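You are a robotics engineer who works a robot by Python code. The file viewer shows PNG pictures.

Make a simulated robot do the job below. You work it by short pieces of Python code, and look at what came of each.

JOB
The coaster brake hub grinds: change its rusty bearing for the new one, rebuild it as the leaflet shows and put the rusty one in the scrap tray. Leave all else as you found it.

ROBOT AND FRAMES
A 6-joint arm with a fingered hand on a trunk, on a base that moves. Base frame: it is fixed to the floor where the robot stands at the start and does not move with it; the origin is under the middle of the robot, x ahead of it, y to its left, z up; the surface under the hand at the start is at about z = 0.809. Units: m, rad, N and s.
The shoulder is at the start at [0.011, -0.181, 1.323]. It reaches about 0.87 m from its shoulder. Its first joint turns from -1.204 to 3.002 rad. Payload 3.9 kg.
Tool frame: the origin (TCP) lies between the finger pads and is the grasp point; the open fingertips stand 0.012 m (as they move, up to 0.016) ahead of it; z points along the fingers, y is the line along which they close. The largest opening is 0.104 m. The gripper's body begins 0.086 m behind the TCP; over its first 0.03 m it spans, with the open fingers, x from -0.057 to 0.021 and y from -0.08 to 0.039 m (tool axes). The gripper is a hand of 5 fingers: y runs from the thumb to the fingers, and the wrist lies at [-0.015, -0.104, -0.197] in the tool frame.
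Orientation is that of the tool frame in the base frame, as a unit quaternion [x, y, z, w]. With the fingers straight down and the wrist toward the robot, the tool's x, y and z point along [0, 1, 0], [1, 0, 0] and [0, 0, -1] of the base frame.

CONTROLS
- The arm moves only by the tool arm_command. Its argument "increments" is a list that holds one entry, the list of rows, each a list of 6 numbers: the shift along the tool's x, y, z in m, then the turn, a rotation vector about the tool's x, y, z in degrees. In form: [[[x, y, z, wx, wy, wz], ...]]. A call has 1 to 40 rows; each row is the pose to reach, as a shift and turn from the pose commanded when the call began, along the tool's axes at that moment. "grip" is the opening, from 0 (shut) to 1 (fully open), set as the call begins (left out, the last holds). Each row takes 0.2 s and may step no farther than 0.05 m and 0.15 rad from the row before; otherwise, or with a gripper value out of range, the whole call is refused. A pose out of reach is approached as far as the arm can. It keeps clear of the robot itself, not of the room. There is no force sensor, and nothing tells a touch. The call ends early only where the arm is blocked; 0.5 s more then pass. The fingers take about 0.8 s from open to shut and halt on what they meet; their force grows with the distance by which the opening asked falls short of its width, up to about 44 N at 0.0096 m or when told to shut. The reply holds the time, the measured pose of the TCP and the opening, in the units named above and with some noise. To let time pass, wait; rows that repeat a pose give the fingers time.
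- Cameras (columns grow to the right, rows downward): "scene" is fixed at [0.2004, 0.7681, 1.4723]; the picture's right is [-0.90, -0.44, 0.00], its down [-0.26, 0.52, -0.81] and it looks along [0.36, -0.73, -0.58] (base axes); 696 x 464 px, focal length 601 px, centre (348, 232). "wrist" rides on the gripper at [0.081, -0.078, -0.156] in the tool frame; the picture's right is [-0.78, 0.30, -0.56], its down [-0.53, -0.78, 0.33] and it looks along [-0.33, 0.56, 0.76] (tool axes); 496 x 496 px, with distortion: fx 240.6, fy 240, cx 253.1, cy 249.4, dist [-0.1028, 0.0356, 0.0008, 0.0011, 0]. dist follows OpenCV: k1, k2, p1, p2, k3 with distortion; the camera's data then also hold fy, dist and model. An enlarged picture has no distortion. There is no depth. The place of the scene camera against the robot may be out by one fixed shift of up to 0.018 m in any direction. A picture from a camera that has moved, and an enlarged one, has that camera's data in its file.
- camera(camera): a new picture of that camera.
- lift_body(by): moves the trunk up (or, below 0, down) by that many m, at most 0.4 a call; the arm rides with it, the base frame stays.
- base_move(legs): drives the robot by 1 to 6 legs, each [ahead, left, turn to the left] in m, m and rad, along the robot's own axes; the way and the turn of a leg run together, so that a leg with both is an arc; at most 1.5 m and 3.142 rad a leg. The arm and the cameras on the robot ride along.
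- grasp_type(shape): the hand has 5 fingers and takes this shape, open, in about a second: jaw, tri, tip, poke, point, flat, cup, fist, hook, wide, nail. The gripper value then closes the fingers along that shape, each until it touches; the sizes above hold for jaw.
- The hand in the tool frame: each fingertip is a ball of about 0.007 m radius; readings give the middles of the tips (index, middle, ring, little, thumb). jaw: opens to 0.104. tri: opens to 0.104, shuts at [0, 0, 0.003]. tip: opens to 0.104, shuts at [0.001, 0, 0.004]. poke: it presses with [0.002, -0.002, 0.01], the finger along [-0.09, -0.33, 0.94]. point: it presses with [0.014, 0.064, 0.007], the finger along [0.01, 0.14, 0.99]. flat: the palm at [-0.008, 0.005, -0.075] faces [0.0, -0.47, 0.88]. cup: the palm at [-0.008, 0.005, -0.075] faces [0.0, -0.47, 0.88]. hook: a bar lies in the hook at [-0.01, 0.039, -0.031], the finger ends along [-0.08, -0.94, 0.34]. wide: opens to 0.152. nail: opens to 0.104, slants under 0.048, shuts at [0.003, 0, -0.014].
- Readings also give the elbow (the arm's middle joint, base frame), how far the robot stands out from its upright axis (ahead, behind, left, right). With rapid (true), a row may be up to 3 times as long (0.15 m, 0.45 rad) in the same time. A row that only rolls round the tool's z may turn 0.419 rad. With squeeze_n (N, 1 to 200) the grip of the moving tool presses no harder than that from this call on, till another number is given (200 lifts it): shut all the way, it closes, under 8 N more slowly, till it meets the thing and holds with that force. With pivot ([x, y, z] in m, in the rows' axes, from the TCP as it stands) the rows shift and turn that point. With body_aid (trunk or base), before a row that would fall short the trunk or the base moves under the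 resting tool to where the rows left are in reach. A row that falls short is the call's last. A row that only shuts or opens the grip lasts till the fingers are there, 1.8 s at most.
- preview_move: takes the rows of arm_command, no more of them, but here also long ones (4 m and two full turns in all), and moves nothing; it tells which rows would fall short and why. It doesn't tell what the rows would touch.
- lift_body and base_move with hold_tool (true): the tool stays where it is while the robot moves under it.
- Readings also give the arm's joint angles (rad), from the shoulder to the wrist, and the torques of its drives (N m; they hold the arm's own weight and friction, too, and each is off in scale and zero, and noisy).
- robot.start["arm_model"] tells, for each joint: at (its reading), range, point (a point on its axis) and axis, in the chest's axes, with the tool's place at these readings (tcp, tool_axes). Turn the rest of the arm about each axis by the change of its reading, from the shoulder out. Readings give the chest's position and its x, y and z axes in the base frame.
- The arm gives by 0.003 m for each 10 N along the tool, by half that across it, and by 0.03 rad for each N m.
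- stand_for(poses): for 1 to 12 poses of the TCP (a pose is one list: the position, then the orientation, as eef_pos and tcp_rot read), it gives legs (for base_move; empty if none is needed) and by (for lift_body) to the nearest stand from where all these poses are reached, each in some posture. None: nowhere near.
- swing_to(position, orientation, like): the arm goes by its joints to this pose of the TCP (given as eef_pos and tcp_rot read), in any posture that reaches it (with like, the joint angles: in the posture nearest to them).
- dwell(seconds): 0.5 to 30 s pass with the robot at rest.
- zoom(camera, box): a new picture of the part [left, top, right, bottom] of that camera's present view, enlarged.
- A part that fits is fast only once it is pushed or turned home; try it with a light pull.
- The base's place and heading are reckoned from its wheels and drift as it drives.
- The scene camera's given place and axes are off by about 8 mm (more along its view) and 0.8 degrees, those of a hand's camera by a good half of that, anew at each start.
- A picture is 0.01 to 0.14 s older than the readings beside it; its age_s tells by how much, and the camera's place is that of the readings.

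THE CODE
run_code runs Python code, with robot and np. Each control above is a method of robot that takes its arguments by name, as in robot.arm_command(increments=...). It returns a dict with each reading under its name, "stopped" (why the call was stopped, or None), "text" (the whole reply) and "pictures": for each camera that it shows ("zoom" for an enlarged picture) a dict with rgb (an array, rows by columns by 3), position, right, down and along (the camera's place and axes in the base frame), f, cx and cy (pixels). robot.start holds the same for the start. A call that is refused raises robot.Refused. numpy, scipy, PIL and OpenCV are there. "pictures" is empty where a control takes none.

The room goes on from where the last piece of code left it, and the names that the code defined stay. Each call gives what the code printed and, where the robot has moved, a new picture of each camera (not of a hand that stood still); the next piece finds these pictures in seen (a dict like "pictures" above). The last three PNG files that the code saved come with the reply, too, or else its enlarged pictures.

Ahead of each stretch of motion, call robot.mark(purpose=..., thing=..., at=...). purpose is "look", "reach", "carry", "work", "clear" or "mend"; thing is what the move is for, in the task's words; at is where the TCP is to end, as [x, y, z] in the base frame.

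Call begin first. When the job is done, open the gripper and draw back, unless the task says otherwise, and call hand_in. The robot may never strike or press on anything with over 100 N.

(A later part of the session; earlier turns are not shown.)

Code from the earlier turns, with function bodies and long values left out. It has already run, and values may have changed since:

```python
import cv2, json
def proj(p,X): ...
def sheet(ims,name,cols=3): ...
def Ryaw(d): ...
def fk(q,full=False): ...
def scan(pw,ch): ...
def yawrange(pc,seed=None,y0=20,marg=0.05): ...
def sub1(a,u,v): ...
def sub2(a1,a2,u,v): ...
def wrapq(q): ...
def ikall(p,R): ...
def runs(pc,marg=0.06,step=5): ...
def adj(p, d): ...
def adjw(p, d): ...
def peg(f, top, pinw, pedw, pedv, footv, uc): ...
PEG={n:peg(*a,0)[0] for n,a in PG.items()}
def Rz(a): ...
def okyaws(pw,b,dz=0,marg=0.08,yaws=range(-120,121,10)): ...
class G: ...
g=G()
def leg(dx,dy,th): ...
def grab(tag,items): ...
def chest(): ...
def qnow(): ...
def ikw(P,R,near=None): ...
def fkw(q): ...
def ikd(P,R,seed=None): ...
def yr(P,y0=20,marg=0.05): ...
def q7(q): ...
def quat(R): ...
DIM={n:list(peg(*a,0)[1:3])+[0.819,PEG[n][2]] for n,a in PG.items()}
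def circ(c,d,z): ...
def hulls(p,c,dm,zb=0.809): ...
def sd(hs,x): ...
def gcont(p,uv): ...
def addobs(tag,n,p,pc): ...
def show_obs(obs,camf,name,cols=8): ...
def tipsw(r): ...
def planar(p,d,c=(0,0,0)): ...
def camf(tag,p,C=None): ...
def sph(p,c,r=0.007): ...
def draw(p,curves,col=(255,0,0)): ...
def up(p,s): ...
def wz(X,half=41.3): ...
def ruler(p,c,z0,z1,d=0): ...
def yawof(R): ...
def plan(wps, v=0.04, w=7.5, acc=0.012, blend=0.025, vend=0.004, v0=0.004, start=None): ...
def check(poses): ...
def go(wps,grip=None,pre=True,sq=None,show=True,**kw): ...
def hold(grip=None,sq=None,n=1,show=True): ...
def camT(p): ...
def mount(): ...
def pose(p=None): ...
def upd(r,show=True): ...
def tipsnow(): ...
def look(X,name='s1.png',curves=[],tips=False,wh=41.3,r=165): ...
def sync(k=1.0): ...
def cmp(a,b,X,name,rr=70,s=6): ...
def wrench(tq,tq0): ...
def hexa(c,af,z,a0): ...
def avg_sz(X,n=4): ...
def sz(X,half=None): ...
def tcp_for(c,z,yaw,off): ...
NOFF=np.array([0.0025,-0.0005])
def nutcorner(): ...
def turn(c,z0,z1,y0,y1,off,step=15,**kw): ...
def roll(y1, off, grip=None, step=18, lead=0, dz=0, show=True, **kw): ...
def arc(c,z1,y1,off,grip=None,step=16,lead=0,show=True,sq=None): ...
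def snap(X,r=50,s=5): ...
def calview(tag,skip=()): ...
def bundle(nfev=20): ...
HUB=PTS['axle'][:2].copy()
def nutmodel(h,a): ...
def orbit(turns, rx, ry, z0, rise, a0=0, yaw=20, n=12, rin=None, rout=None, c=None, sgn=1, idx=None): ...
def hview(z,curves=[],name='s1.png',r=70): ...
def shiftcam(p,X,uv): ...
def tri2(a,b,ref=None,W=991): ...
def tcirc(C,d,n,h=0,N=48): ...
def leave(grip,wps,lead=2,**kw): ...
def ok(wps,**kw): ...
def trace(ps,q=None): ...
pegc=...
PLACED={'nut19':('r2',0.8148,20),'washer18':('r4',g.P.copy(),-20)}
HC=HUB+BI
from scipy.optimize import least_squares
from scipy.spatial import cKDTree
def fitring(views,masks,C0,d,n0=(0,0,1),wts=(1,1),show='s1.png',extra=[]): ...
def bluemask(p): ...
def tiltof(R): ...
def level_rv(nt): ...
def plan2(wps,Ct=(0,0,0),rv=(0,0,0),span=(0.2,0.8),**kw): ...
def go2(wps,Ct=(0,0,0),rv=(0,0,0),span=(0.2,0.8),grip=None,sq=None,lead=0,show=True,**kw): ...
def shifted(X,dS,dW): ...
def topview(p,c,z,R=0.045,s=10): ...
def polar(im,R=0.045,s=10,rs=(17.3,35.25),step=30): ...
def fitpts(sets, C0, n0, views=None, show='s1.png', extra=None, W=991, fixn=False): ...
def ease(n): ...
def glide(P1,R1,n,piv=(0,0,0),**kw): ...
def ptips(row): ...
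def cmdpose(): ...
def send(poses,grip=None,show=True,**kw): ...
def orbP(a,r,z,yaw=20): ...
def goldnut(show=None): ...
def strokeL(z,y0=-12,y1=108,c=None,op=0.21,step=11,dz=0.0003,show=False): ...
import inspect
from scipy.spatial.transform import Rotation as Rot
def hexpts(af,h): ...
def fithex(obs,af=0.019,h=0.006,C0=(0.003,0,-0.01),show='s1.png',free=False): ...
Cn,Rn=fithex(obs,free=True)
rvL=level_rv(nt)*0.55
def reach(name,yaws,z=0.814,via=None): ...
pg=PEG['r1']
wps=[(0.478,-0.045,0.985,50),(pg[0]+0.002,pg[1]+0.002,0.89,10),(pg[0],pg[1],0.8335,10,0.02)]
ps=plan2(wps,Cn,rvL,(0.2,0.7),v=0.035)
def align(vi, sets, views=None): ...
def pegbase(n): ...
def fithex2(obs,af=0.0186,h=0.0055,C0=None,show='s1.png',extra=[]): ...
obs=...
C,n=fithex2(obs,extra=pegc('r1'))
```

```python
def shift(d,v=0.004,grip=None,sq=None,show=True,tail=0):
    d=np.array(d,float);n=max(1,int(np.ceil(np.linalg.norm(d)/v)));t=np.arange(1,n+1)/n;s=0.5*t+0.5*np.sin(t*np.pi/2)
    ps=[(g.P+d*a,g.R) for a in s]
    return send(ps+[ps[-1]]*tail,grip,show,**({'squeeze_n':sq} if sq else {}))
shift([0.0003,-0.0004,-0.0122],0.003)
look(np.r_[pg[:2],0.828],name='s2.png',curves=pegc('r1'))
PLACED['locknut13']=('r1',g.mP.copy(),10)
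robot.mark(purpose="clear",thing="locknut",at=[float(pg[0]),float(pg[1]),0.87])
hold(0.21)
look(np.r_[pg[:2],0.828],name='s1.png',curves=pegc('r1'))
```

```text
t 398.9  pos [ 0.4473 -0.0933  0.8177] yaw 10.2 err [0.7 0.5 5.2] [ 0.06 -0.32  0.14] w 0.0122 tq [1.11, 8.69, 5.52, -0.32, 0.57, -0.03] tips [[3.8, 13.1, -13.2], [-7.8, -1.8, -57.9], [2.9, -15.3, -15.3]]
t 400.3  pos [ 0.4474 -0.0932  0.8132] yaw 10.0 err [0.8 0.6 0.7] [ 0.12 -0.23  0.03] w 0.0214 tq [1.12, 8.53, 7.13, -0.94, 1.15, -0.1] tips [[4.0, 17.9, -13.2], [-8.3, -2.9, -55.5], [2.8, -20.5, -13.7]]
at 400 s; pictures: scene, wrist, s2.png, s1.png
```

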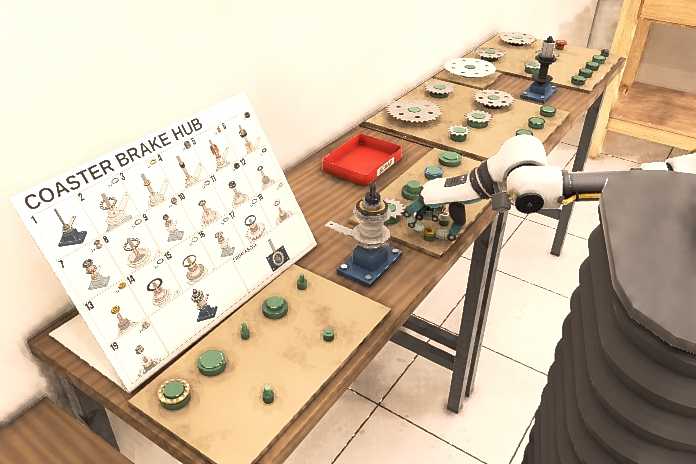

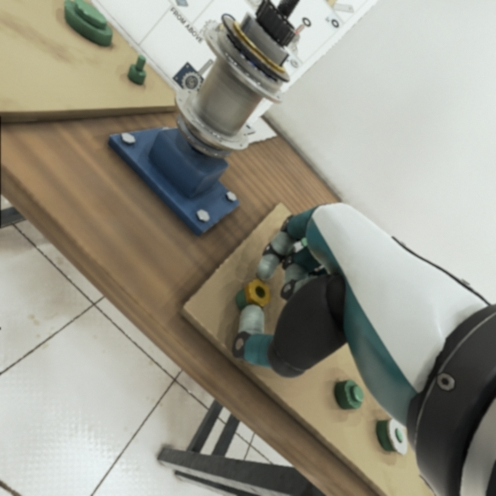

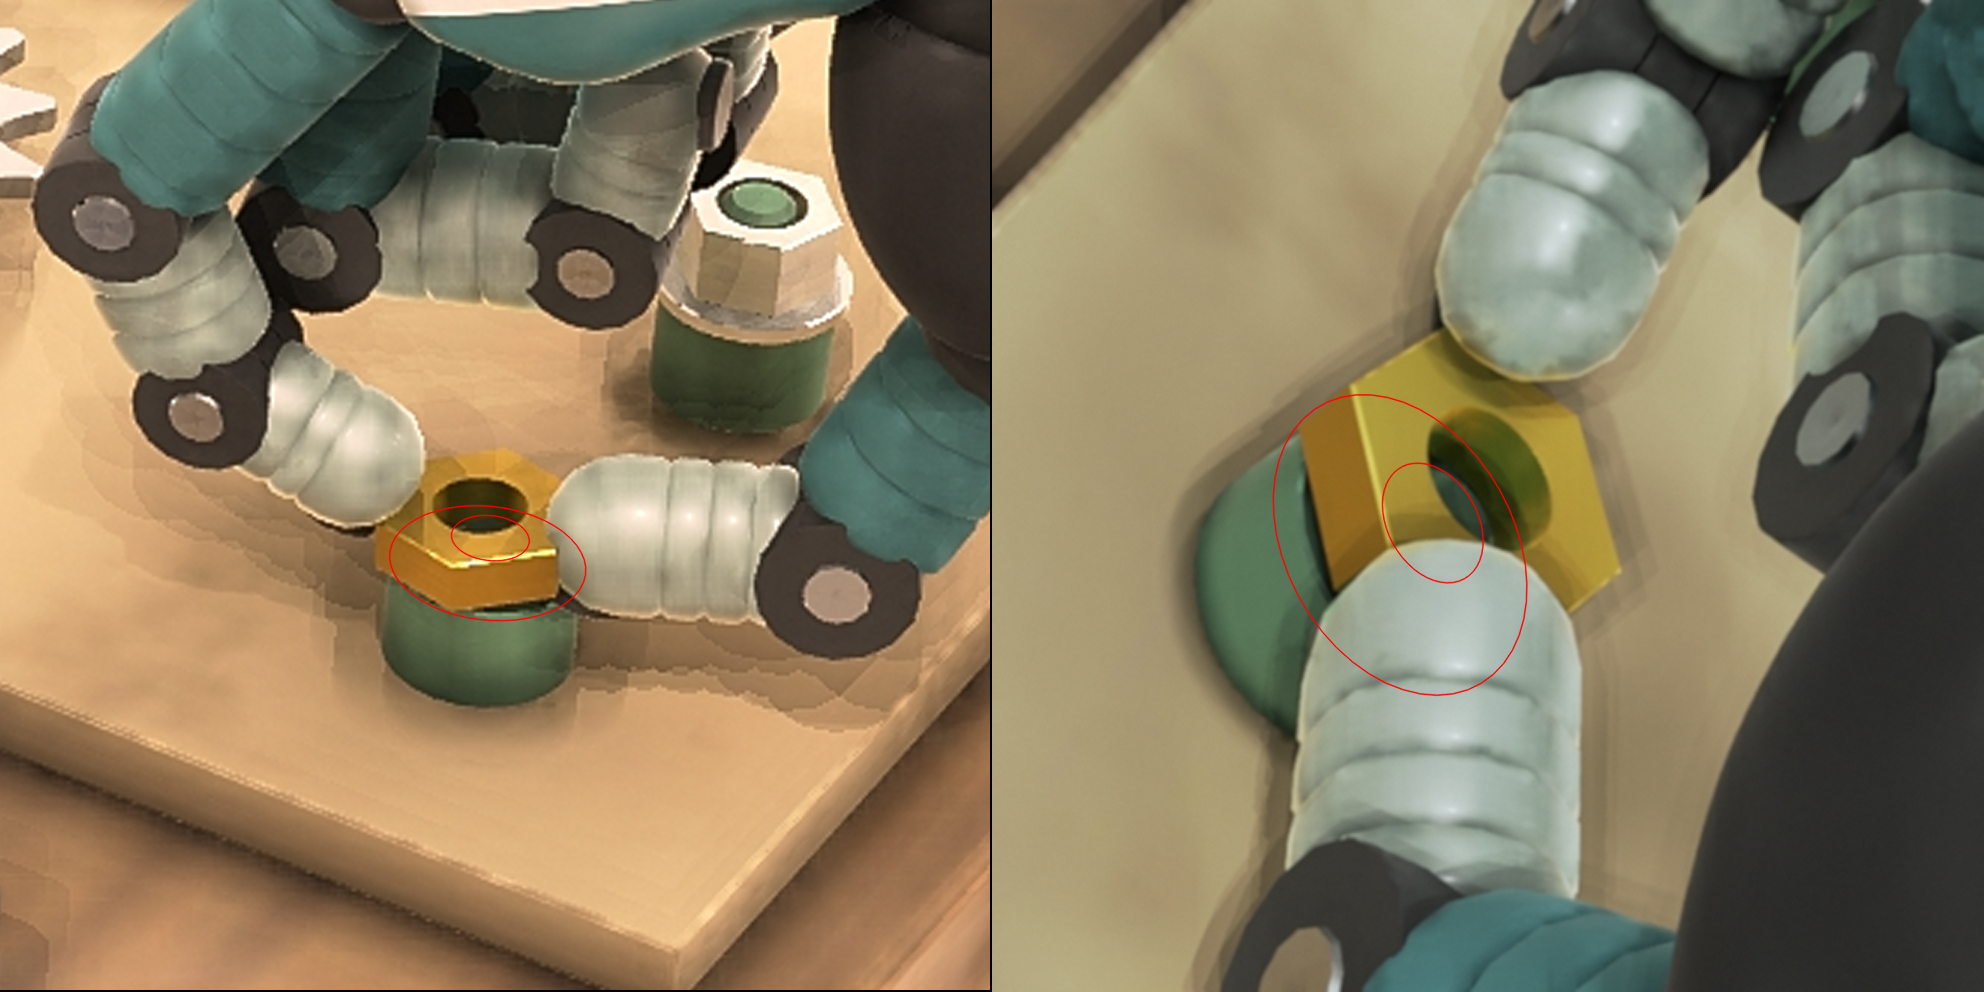

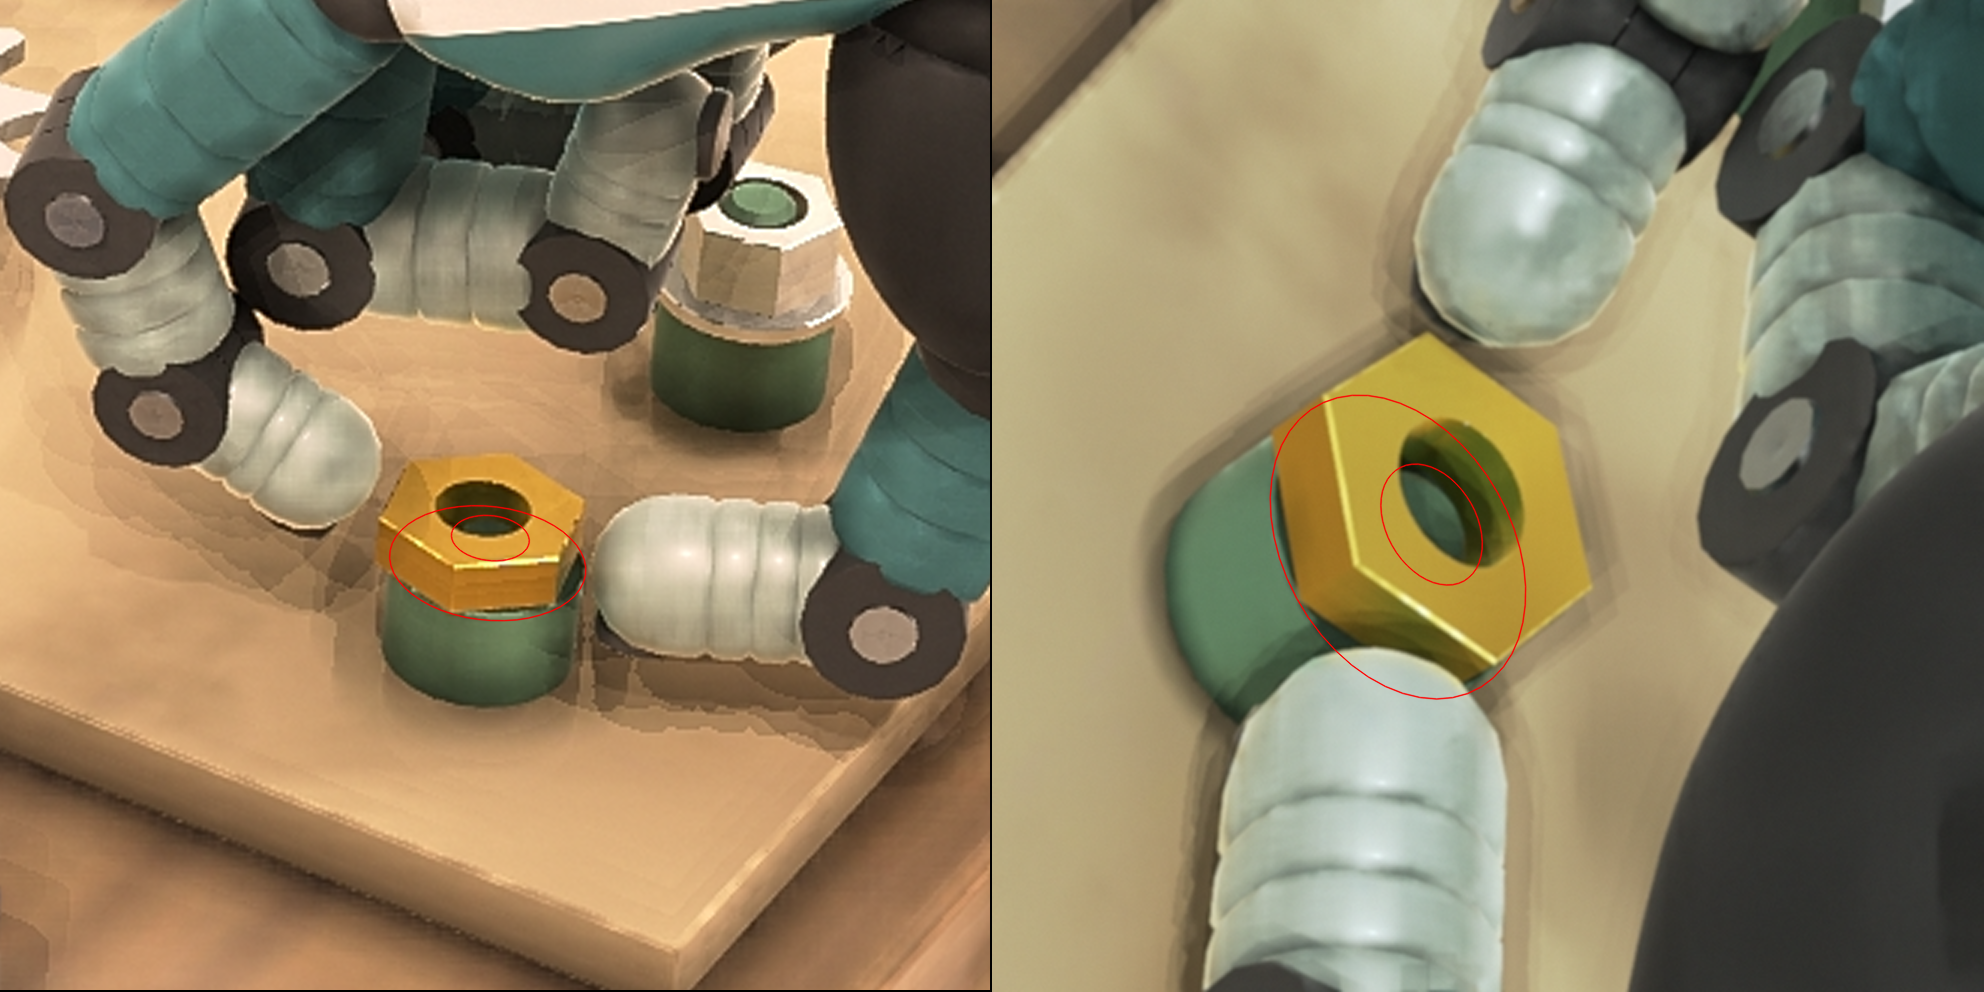

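```python
Pw=tcp_for(HC,0.9425,20,NOFF)
robot.mark(purpose="reach",thing="black washer",at=[float(x) for x in Pw])
wps=[(g.P[0],g.P[1]+0.002,0.90,10),(0.478,-0.045,0.992,15),(Pw[0],Pw[1],0.988,20,0.03),(*Pw,20,0.015)]
ps=plan2(wps,(0,0,0),(0,0,0),(0.15,0.55),v=0.04);print(len(ps),check(ps))
send(ps[:4]+[],None,show=False) if False else None
go2(wps,(0,0,0),(0,0,0),(0.15,0.55),v=0.04)
look(np.r_[HUB,0.946],curves=[circ(HUB,0.022,0.946),circ(HUB,0.026,0.9445)],tips=True,r=110,wh=30)
```

```text
12 None
t 403.8  pos [0.5126 0.0162 0.9447] yaw 20.0 err [-1.4  2.5  2.2] [0.25 0.08 0.01] w 0.022 tq [6.31, 3.71, 7.3, -0.53, 0.82, -0.11] tips [[3.1, 17.5, -12.6], [-7.7, -3.9, -47.6], [2.9, -19.2, -15.8]]
at 404 s; pictures: scene, wrist, s1.png
```

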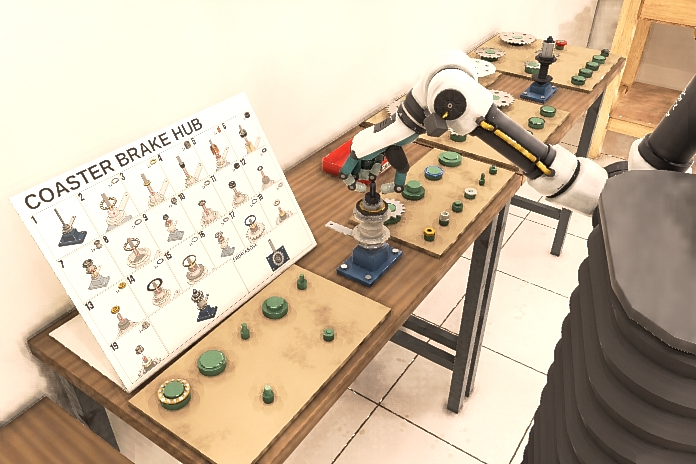

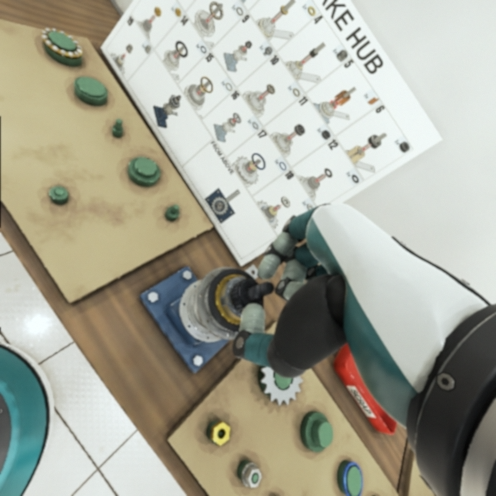

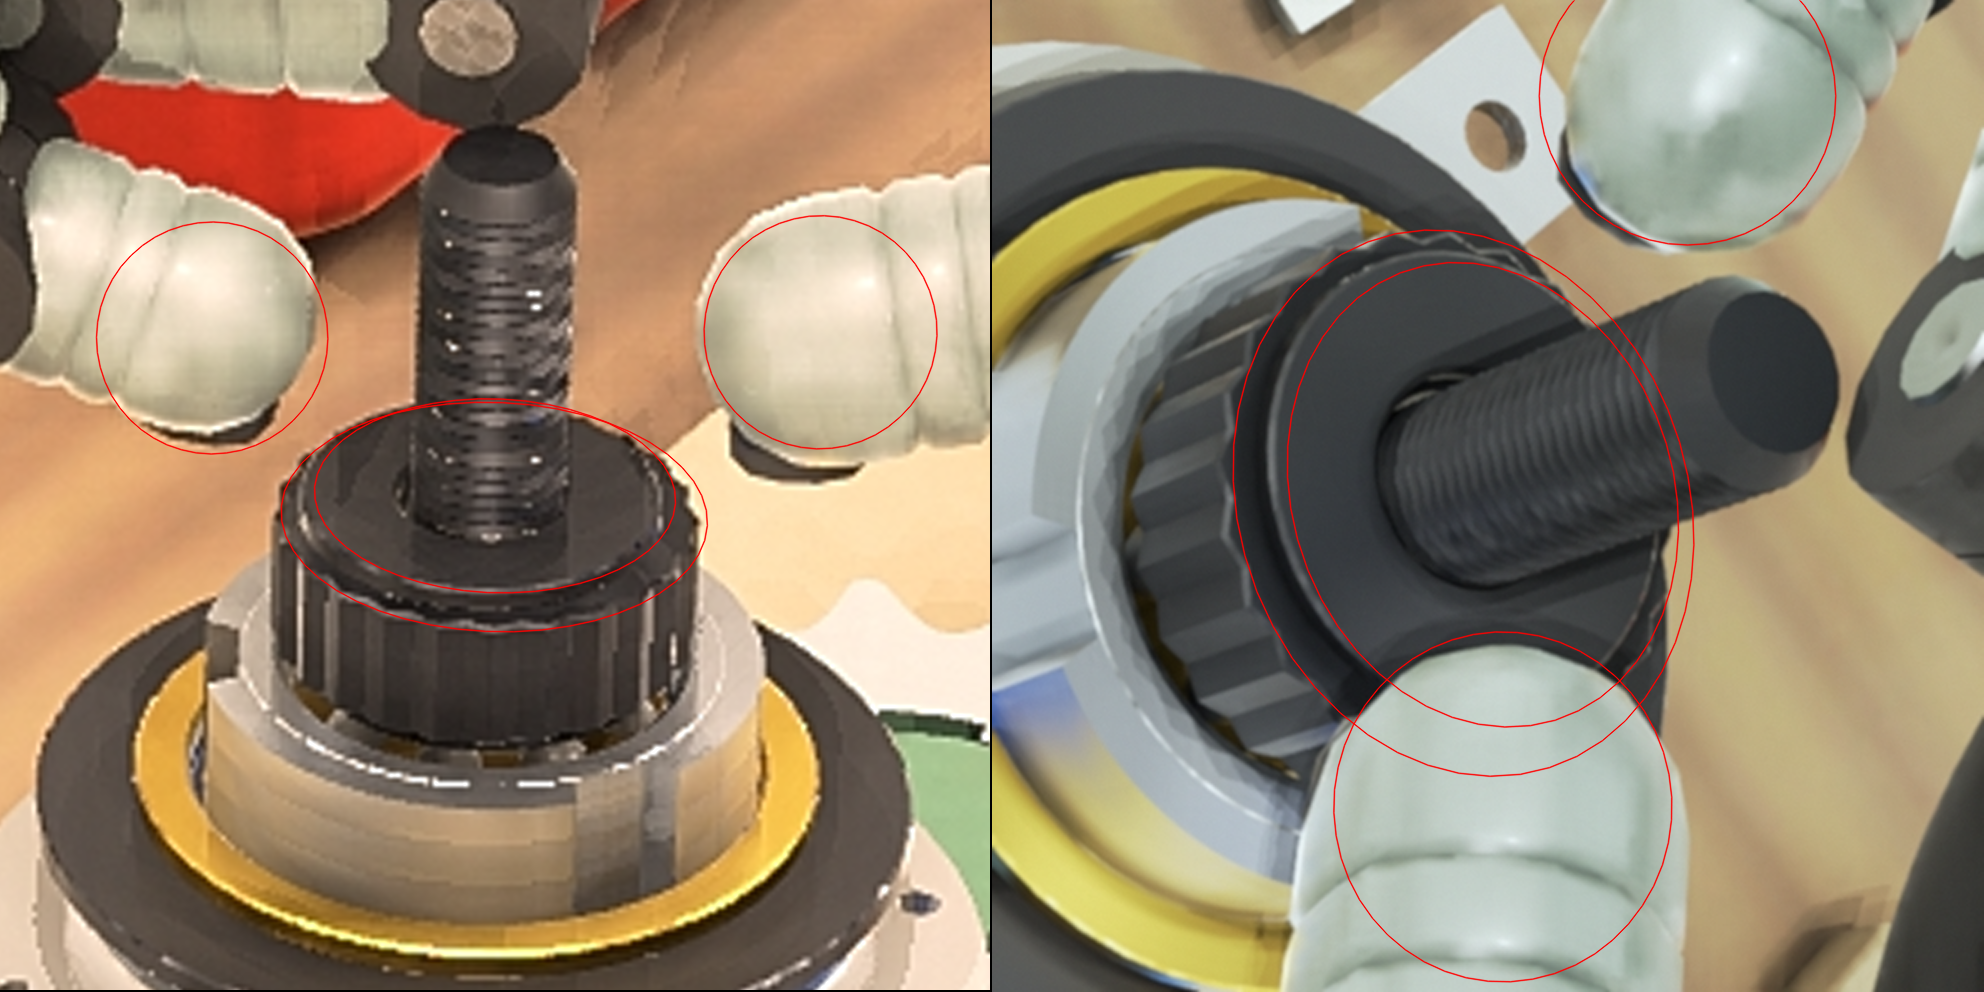

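```python
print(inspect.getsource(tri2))
align(0,[(circ(HUB,0.026,0.9445),[(273,520),(698,520),(300,575),(400,617),(500,628),(600,612),(680,565)])])
align(1,[(circ(HUB,0.026,0.9445),[(1222,440),(1222,505),(1250,600),(1290,665),(1245,345),(1290,285),(1420,235),(1665,590)])])
for nm,a,b in(('index',(200,316),(1715,104)),('thumb',(813,350),(1492,820))):
    print(nm,tri2(a,b,np.r_[HUB,0.9445]))
sheet([draw(v,[circ(HUB,0.026,0.9445),circ(HUB,0.0224,0.946),circ(HUB,0.007,0.969)],(0,255,255)) for v in g.views],'s1.png')
```

```text
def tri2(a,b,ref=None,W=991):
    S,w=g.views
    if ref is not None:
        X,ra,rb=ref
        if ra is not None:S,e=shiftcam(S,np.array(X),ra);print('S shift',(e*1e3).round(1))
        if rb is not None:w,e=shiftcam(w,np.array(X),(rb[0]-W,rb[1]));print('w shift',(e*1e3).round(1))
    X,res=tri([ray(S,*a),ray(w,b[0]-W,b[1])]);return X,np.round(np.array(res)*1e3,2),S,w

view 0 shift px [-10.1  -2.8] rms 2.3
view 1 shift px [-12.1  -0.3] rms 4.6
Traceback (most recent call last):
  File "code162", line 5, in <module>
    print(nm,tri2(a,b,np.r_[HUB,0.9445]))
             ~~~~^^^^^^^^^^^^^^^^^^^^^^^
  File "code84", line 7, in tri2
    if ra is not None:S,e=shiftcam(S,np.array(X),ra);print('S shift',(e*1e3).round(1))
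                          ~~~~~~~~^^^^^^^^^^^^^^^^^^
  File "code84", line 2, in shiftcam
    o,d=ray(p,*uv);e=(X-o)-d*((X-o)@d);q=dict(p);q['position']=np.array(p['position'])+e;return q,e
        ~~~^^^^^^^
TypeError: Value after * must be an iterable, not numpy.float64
at 404 s; pictures: none, as the robot has not moved
```

```python
def rel(a,b,ref,yaw=None):
    X,res,_,_=tri2(a,b);R=Ryaw(yawof(g.R) if yaw is None else yaw);return ((X-ref)@R*1e3).round(1),res
for nm,a,b in(('index',(200,316),(1715,104)),('thumb',(813,350),(1492,820)),('axle',(501,157),(1772,372))):
    print(nm,rel(a,b,np.r_[HUB,0.9445]))
sheet([draw(v,[circ(HUB,0.026,0.9445),circ(HUB,0.0224,0.946),circ(HUB,0.007,0.969)],(0,255,255)) for v in g.views],'s1.png')
```

```text
index (array([  0.4,  17.8, -13. ]), array([0.21, 0.21]))
thumb (array([  0.7, -19.3, -13.8]), array([0.27, 0.27]))
axle (array([  0.5,  -0.3, -25.6]), array([0.03, 0.03]))
at 404 s; pictures: s1.png
```

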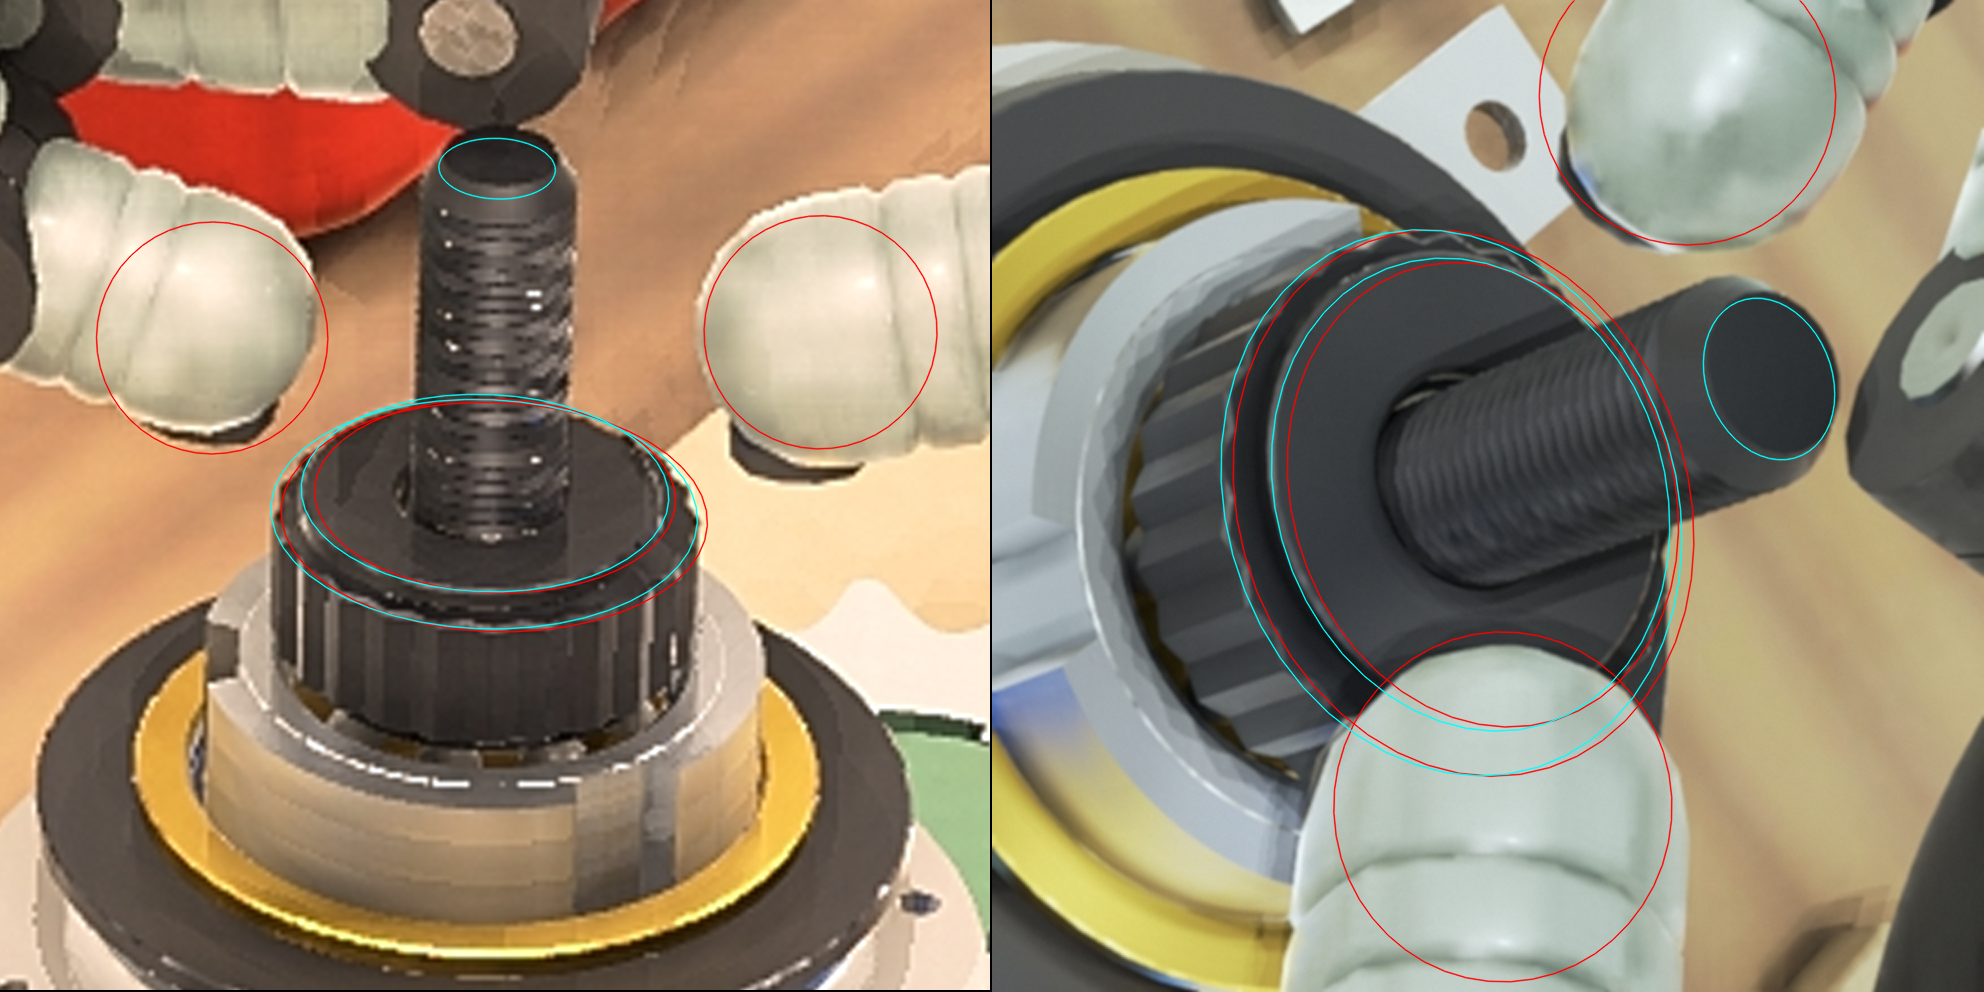

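```python
def tshift(d,**kw):return shift(Ryaw(yawof(g.R))@np.array(d,float)*1e-3,**kw)
tshift([0,1.0,5.6],v=0.0016,grip=0.178)
look(np.r_[HUB,0.946],tips=False,r=110,wh=30)
```

```text
t 404.8  pos [0.5153 0.0155 0.939 ] yaw 19.8 err [0.3 1.5 2.1] [ 0.25  0.02 -0.19] w 0.0185 tq [6.36, 3.83, 6.65, -0.57, 1.03, -0.05] tips [[3.0, 16.8, -13.1], [-8.7, -4.4, -46.6], [2.7, -16.7, -15.4]]
at 405 s; pictures: scene, wrist, s1.png
```

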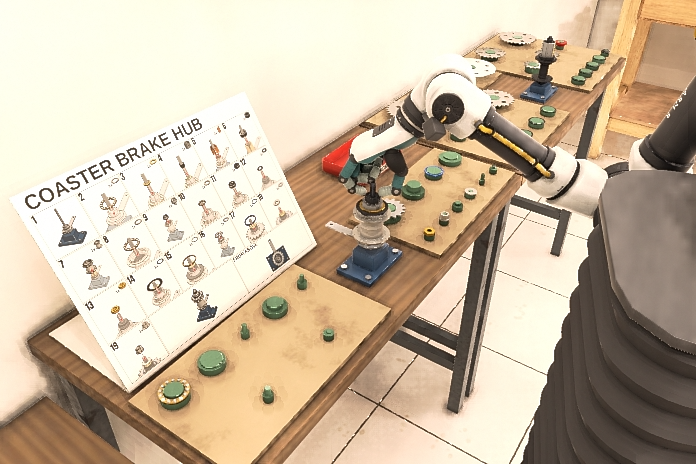

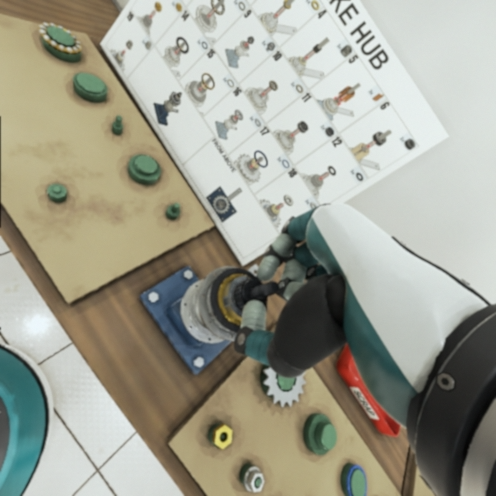

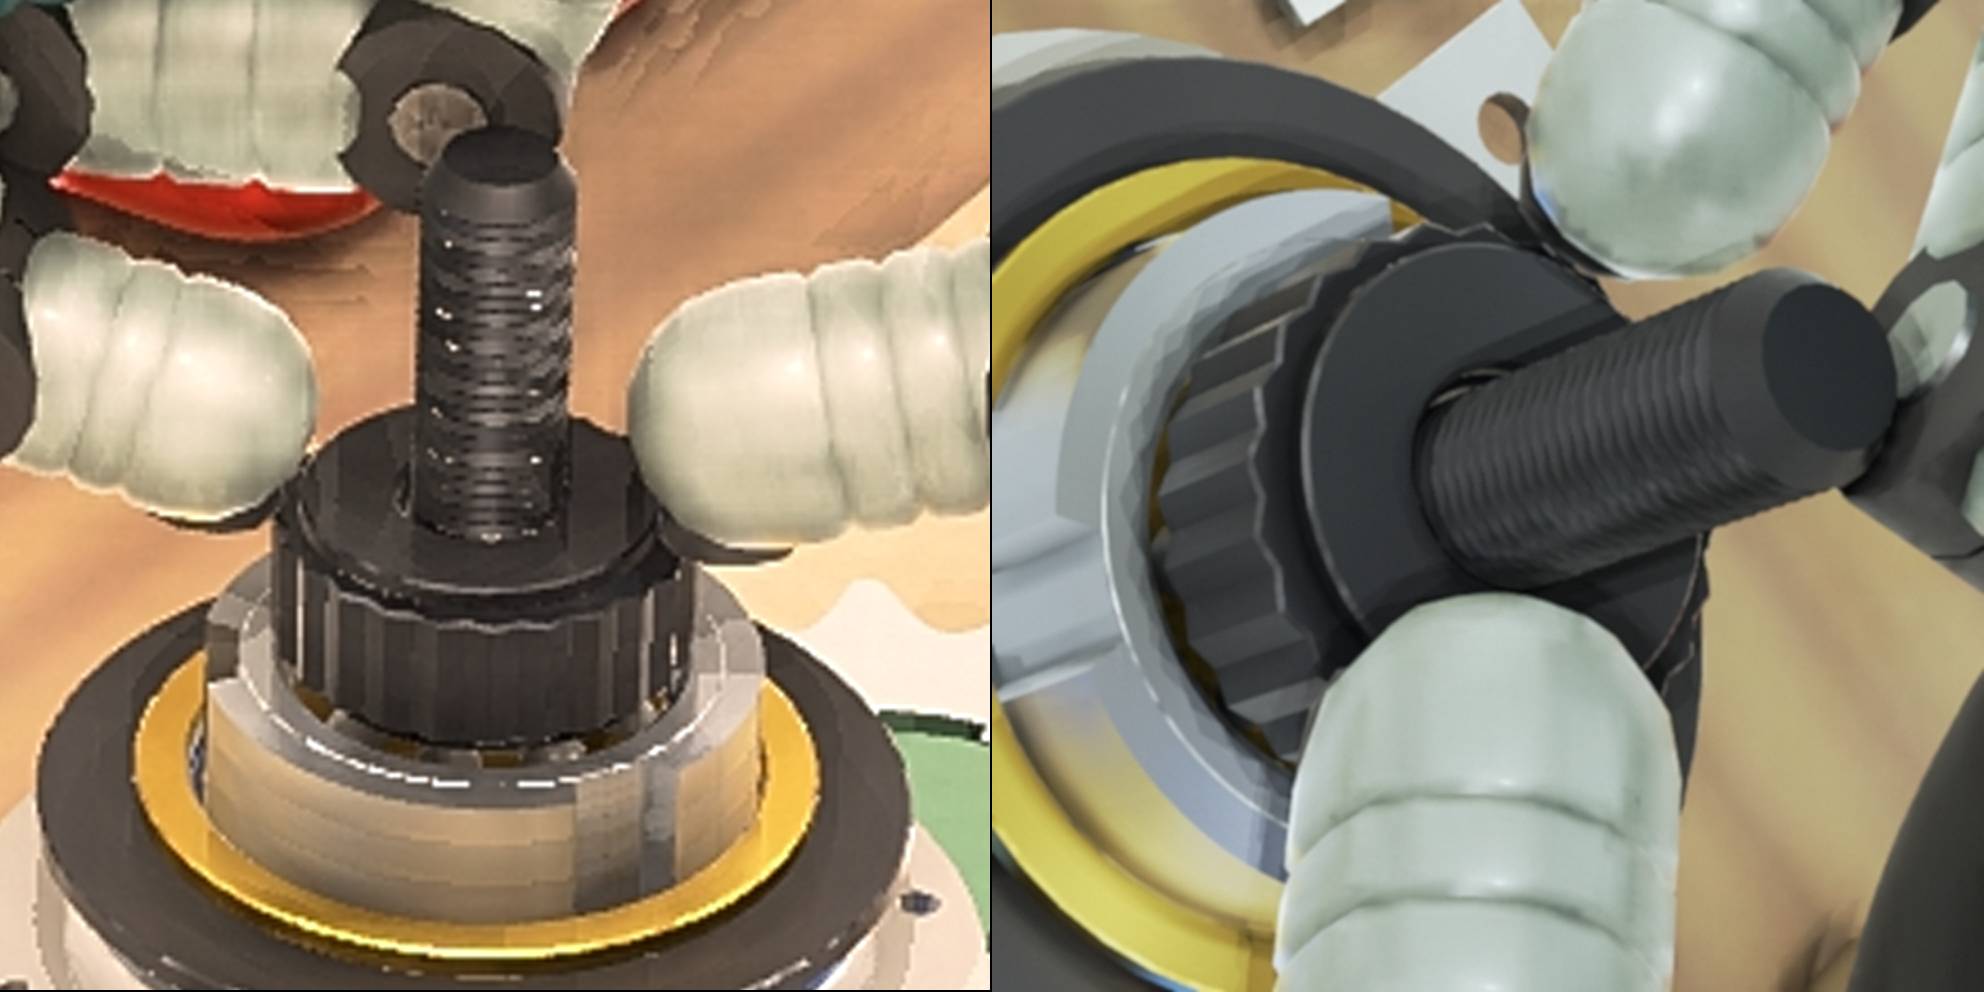

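```python
align(0,[(circ(HUB,0.026,0.9445),[(273,520),(698,520),(300,575),(400,617),(500,628),(600,612),(680,565)])])
align(1,[(circ(HUB,0.026,0.9445),[(1256,430),(1257,500),(1283,595),(1325,662),(1277,340),(1322,278),(1455,228),(1702,590)])])
for nm,a,b in(('index',(202,405),(1676,134)),('thumb',(744,428),(1489,770)),('axle',(501,157),(1829,366))):
    print(nm,rel(a,b,np.r_[HUB,0.9445]))
im=np.concatenate([g.views[0]['rgb'][380:640,160:420],g.views[0]['rgb'][380:640,560:820]],1).astype(float)
im=(255*(im/255)**0.5).astype(np.uint8)
from PIL import Image
Image.fromarray(cv2.resize(im,None,fx=3.5,fy=3.5,interpolation=cv2.INTER_CUBIC)).save('s1.png')
```

```text
view 0 shift px [-10.1  -2.8] rms 2.3
view 1 shift px [30.2 -5. ] rms 8.8
index (array([ 0.4, 17.4, -6.6]), array([0.02, 0.02]))
thumb (array([  0.4, -15.4,  -7.7]), array([0.17, 0.17]))
axle (array([  0.4,  -0.3, -25.5]), array([0.05, 0.05]))
at 405 s; pictures: s1.png
```

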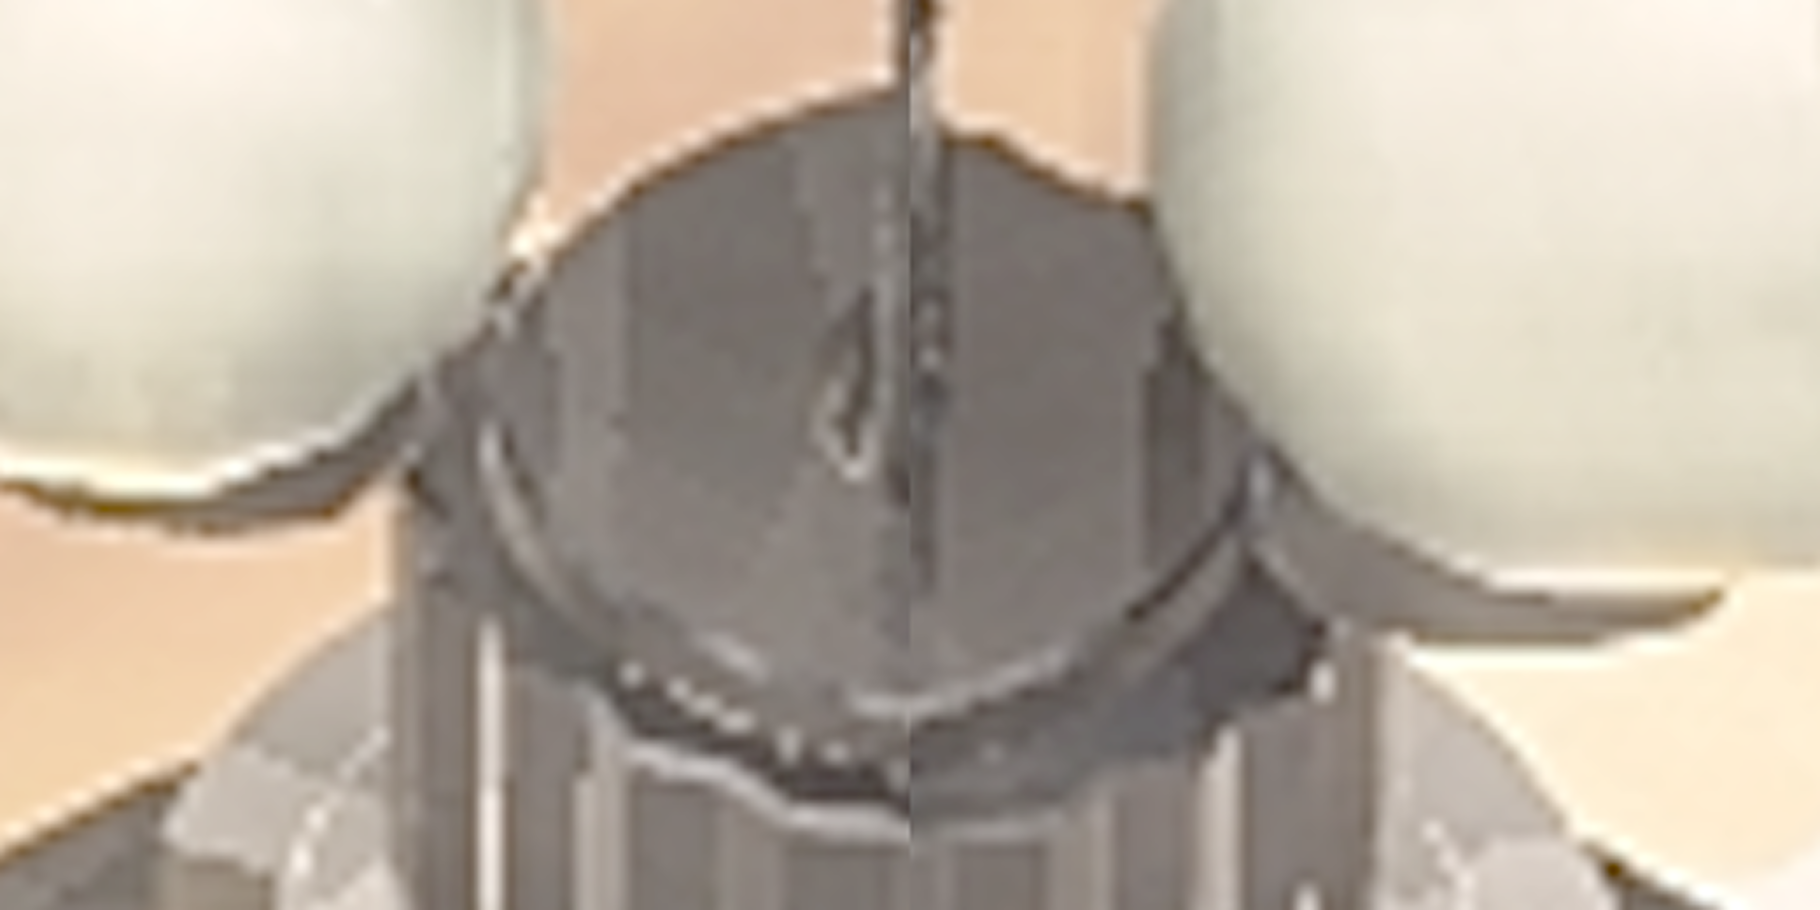

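```python
def rock(rv_deg,piv,d=(0,0,0),n=3,grip=None,sq=None,tail=0,show=True):
    piv=np.array(piv,float)*1e-3;X=g.P+g.R@piv;d=Ryaw(yawof(g.R))@np.array(d,float)*1e-3;ps=[]
    for a in np.arange(1,n+1)/n:
        R=g.R@Rot.from_rotvec(np.radians(rv_deg)*a).as_matrix();ps.append((X+d*a-R@piv,R))
    return send(ps+[ps[-1]]*tail,grip,show,**({'squeeze_n':sq} if sq else {}))
robot.mark(purpose="reach",thing="black washer",at=[float(x) for x in g.P])
rock([-3,0,0],[3,-12,-6],d=(0,-0.3,-0.2),n=4,grip=0,sq=5,tail=2)
look(np.r_[HUB,0.946],tips=False,r=110,wh=30)
```

```text
t 406.2  pos [0.5129 0.0148 0.9389] yaw 19.8 err [-2.   0.8  1.2] [ 0.25  0.12 -0.15] w 0.0162 tq [5.57, 4.25, 6.76, -0.59, 0.83, -0.11] tips [[3.3, 15.9, -12.8], [-8.9, -4.6, -53.7], [2.1, -15.6, -15.1]]
at 406 s; pictures: scene, wrist, s1.png
```

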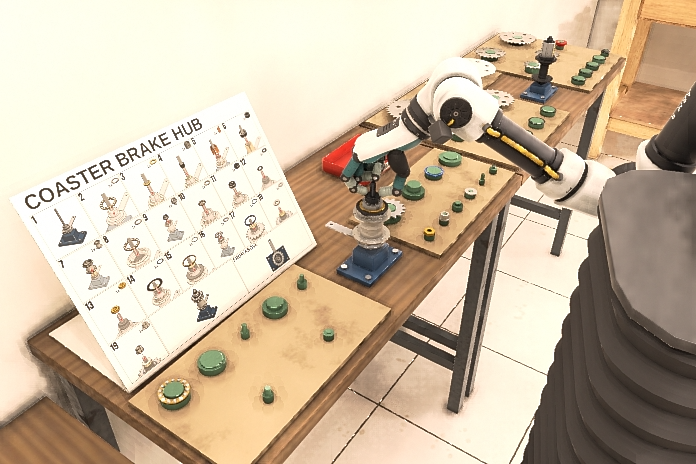

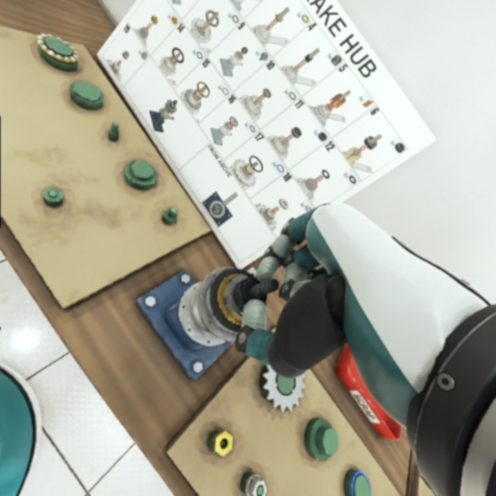

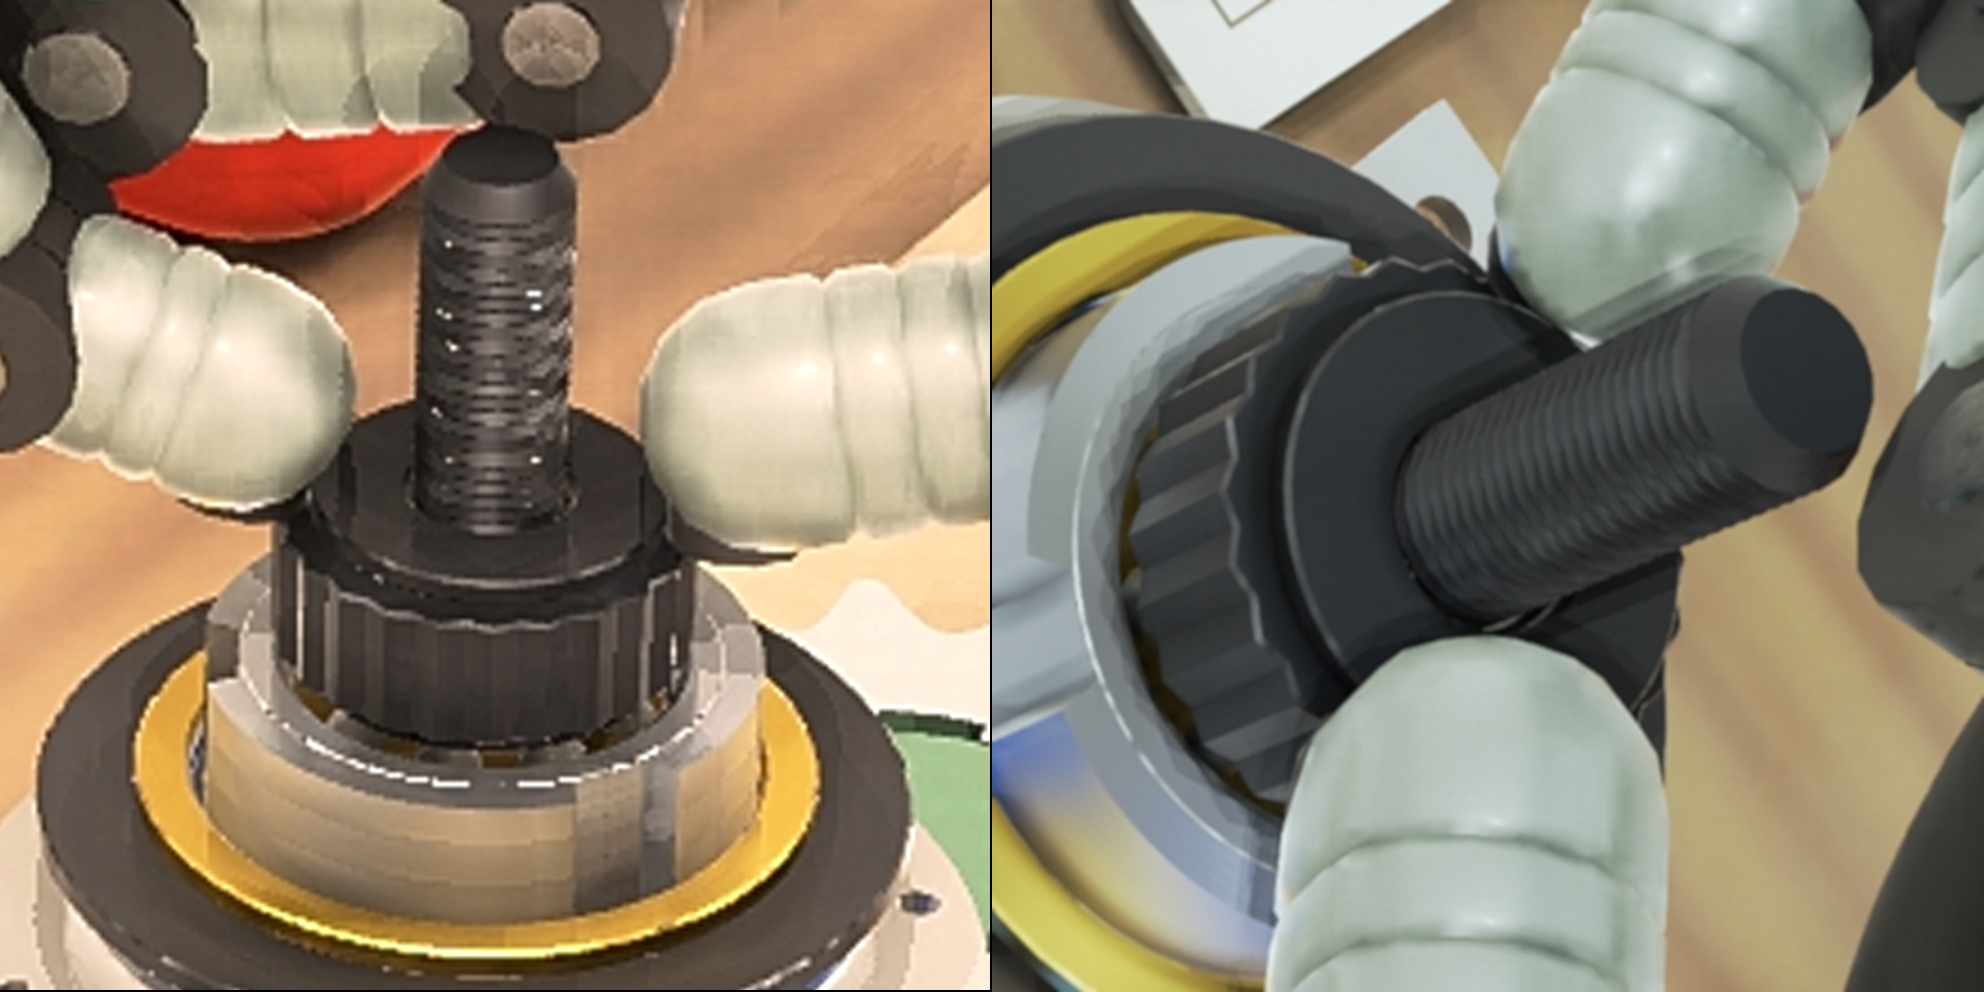

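```python
robot.mark(purpose="carry",thing="black washer",at=[float(PEG['L1'][0]),float(PEG['L1'][1]),0.814])
d=Ryaw(20)@np.array([0.0003,0.0002,0])
ps=[(g.P+d*min(1,h/0.006)+[0,0,h],g.R) for h in (0.001,0.003,0.006,0.010,0.015,0.020,0.025,0.030,0.034,0.036)]
send(ps)
look(np.r_[HUB,0.974],tips=False,r=110,wh=30)
```

```text
t 408.6  pos [0.5159 0.0164 0.9735] yaw 19.9 err [ 0.9  2.1 -0.2] [ 0.2   0.19 -0.1 ] w 0.016 tq [7.21, 3.91, 6.99, -0.57, 0.81, -0.1] tips [[3.3, 15.9, -12.8], [-9.1, -2.8, -57.1], [2.1, -15.6, -15.1]]
at 409 s; pictures: scene, wrist, s1.png
```

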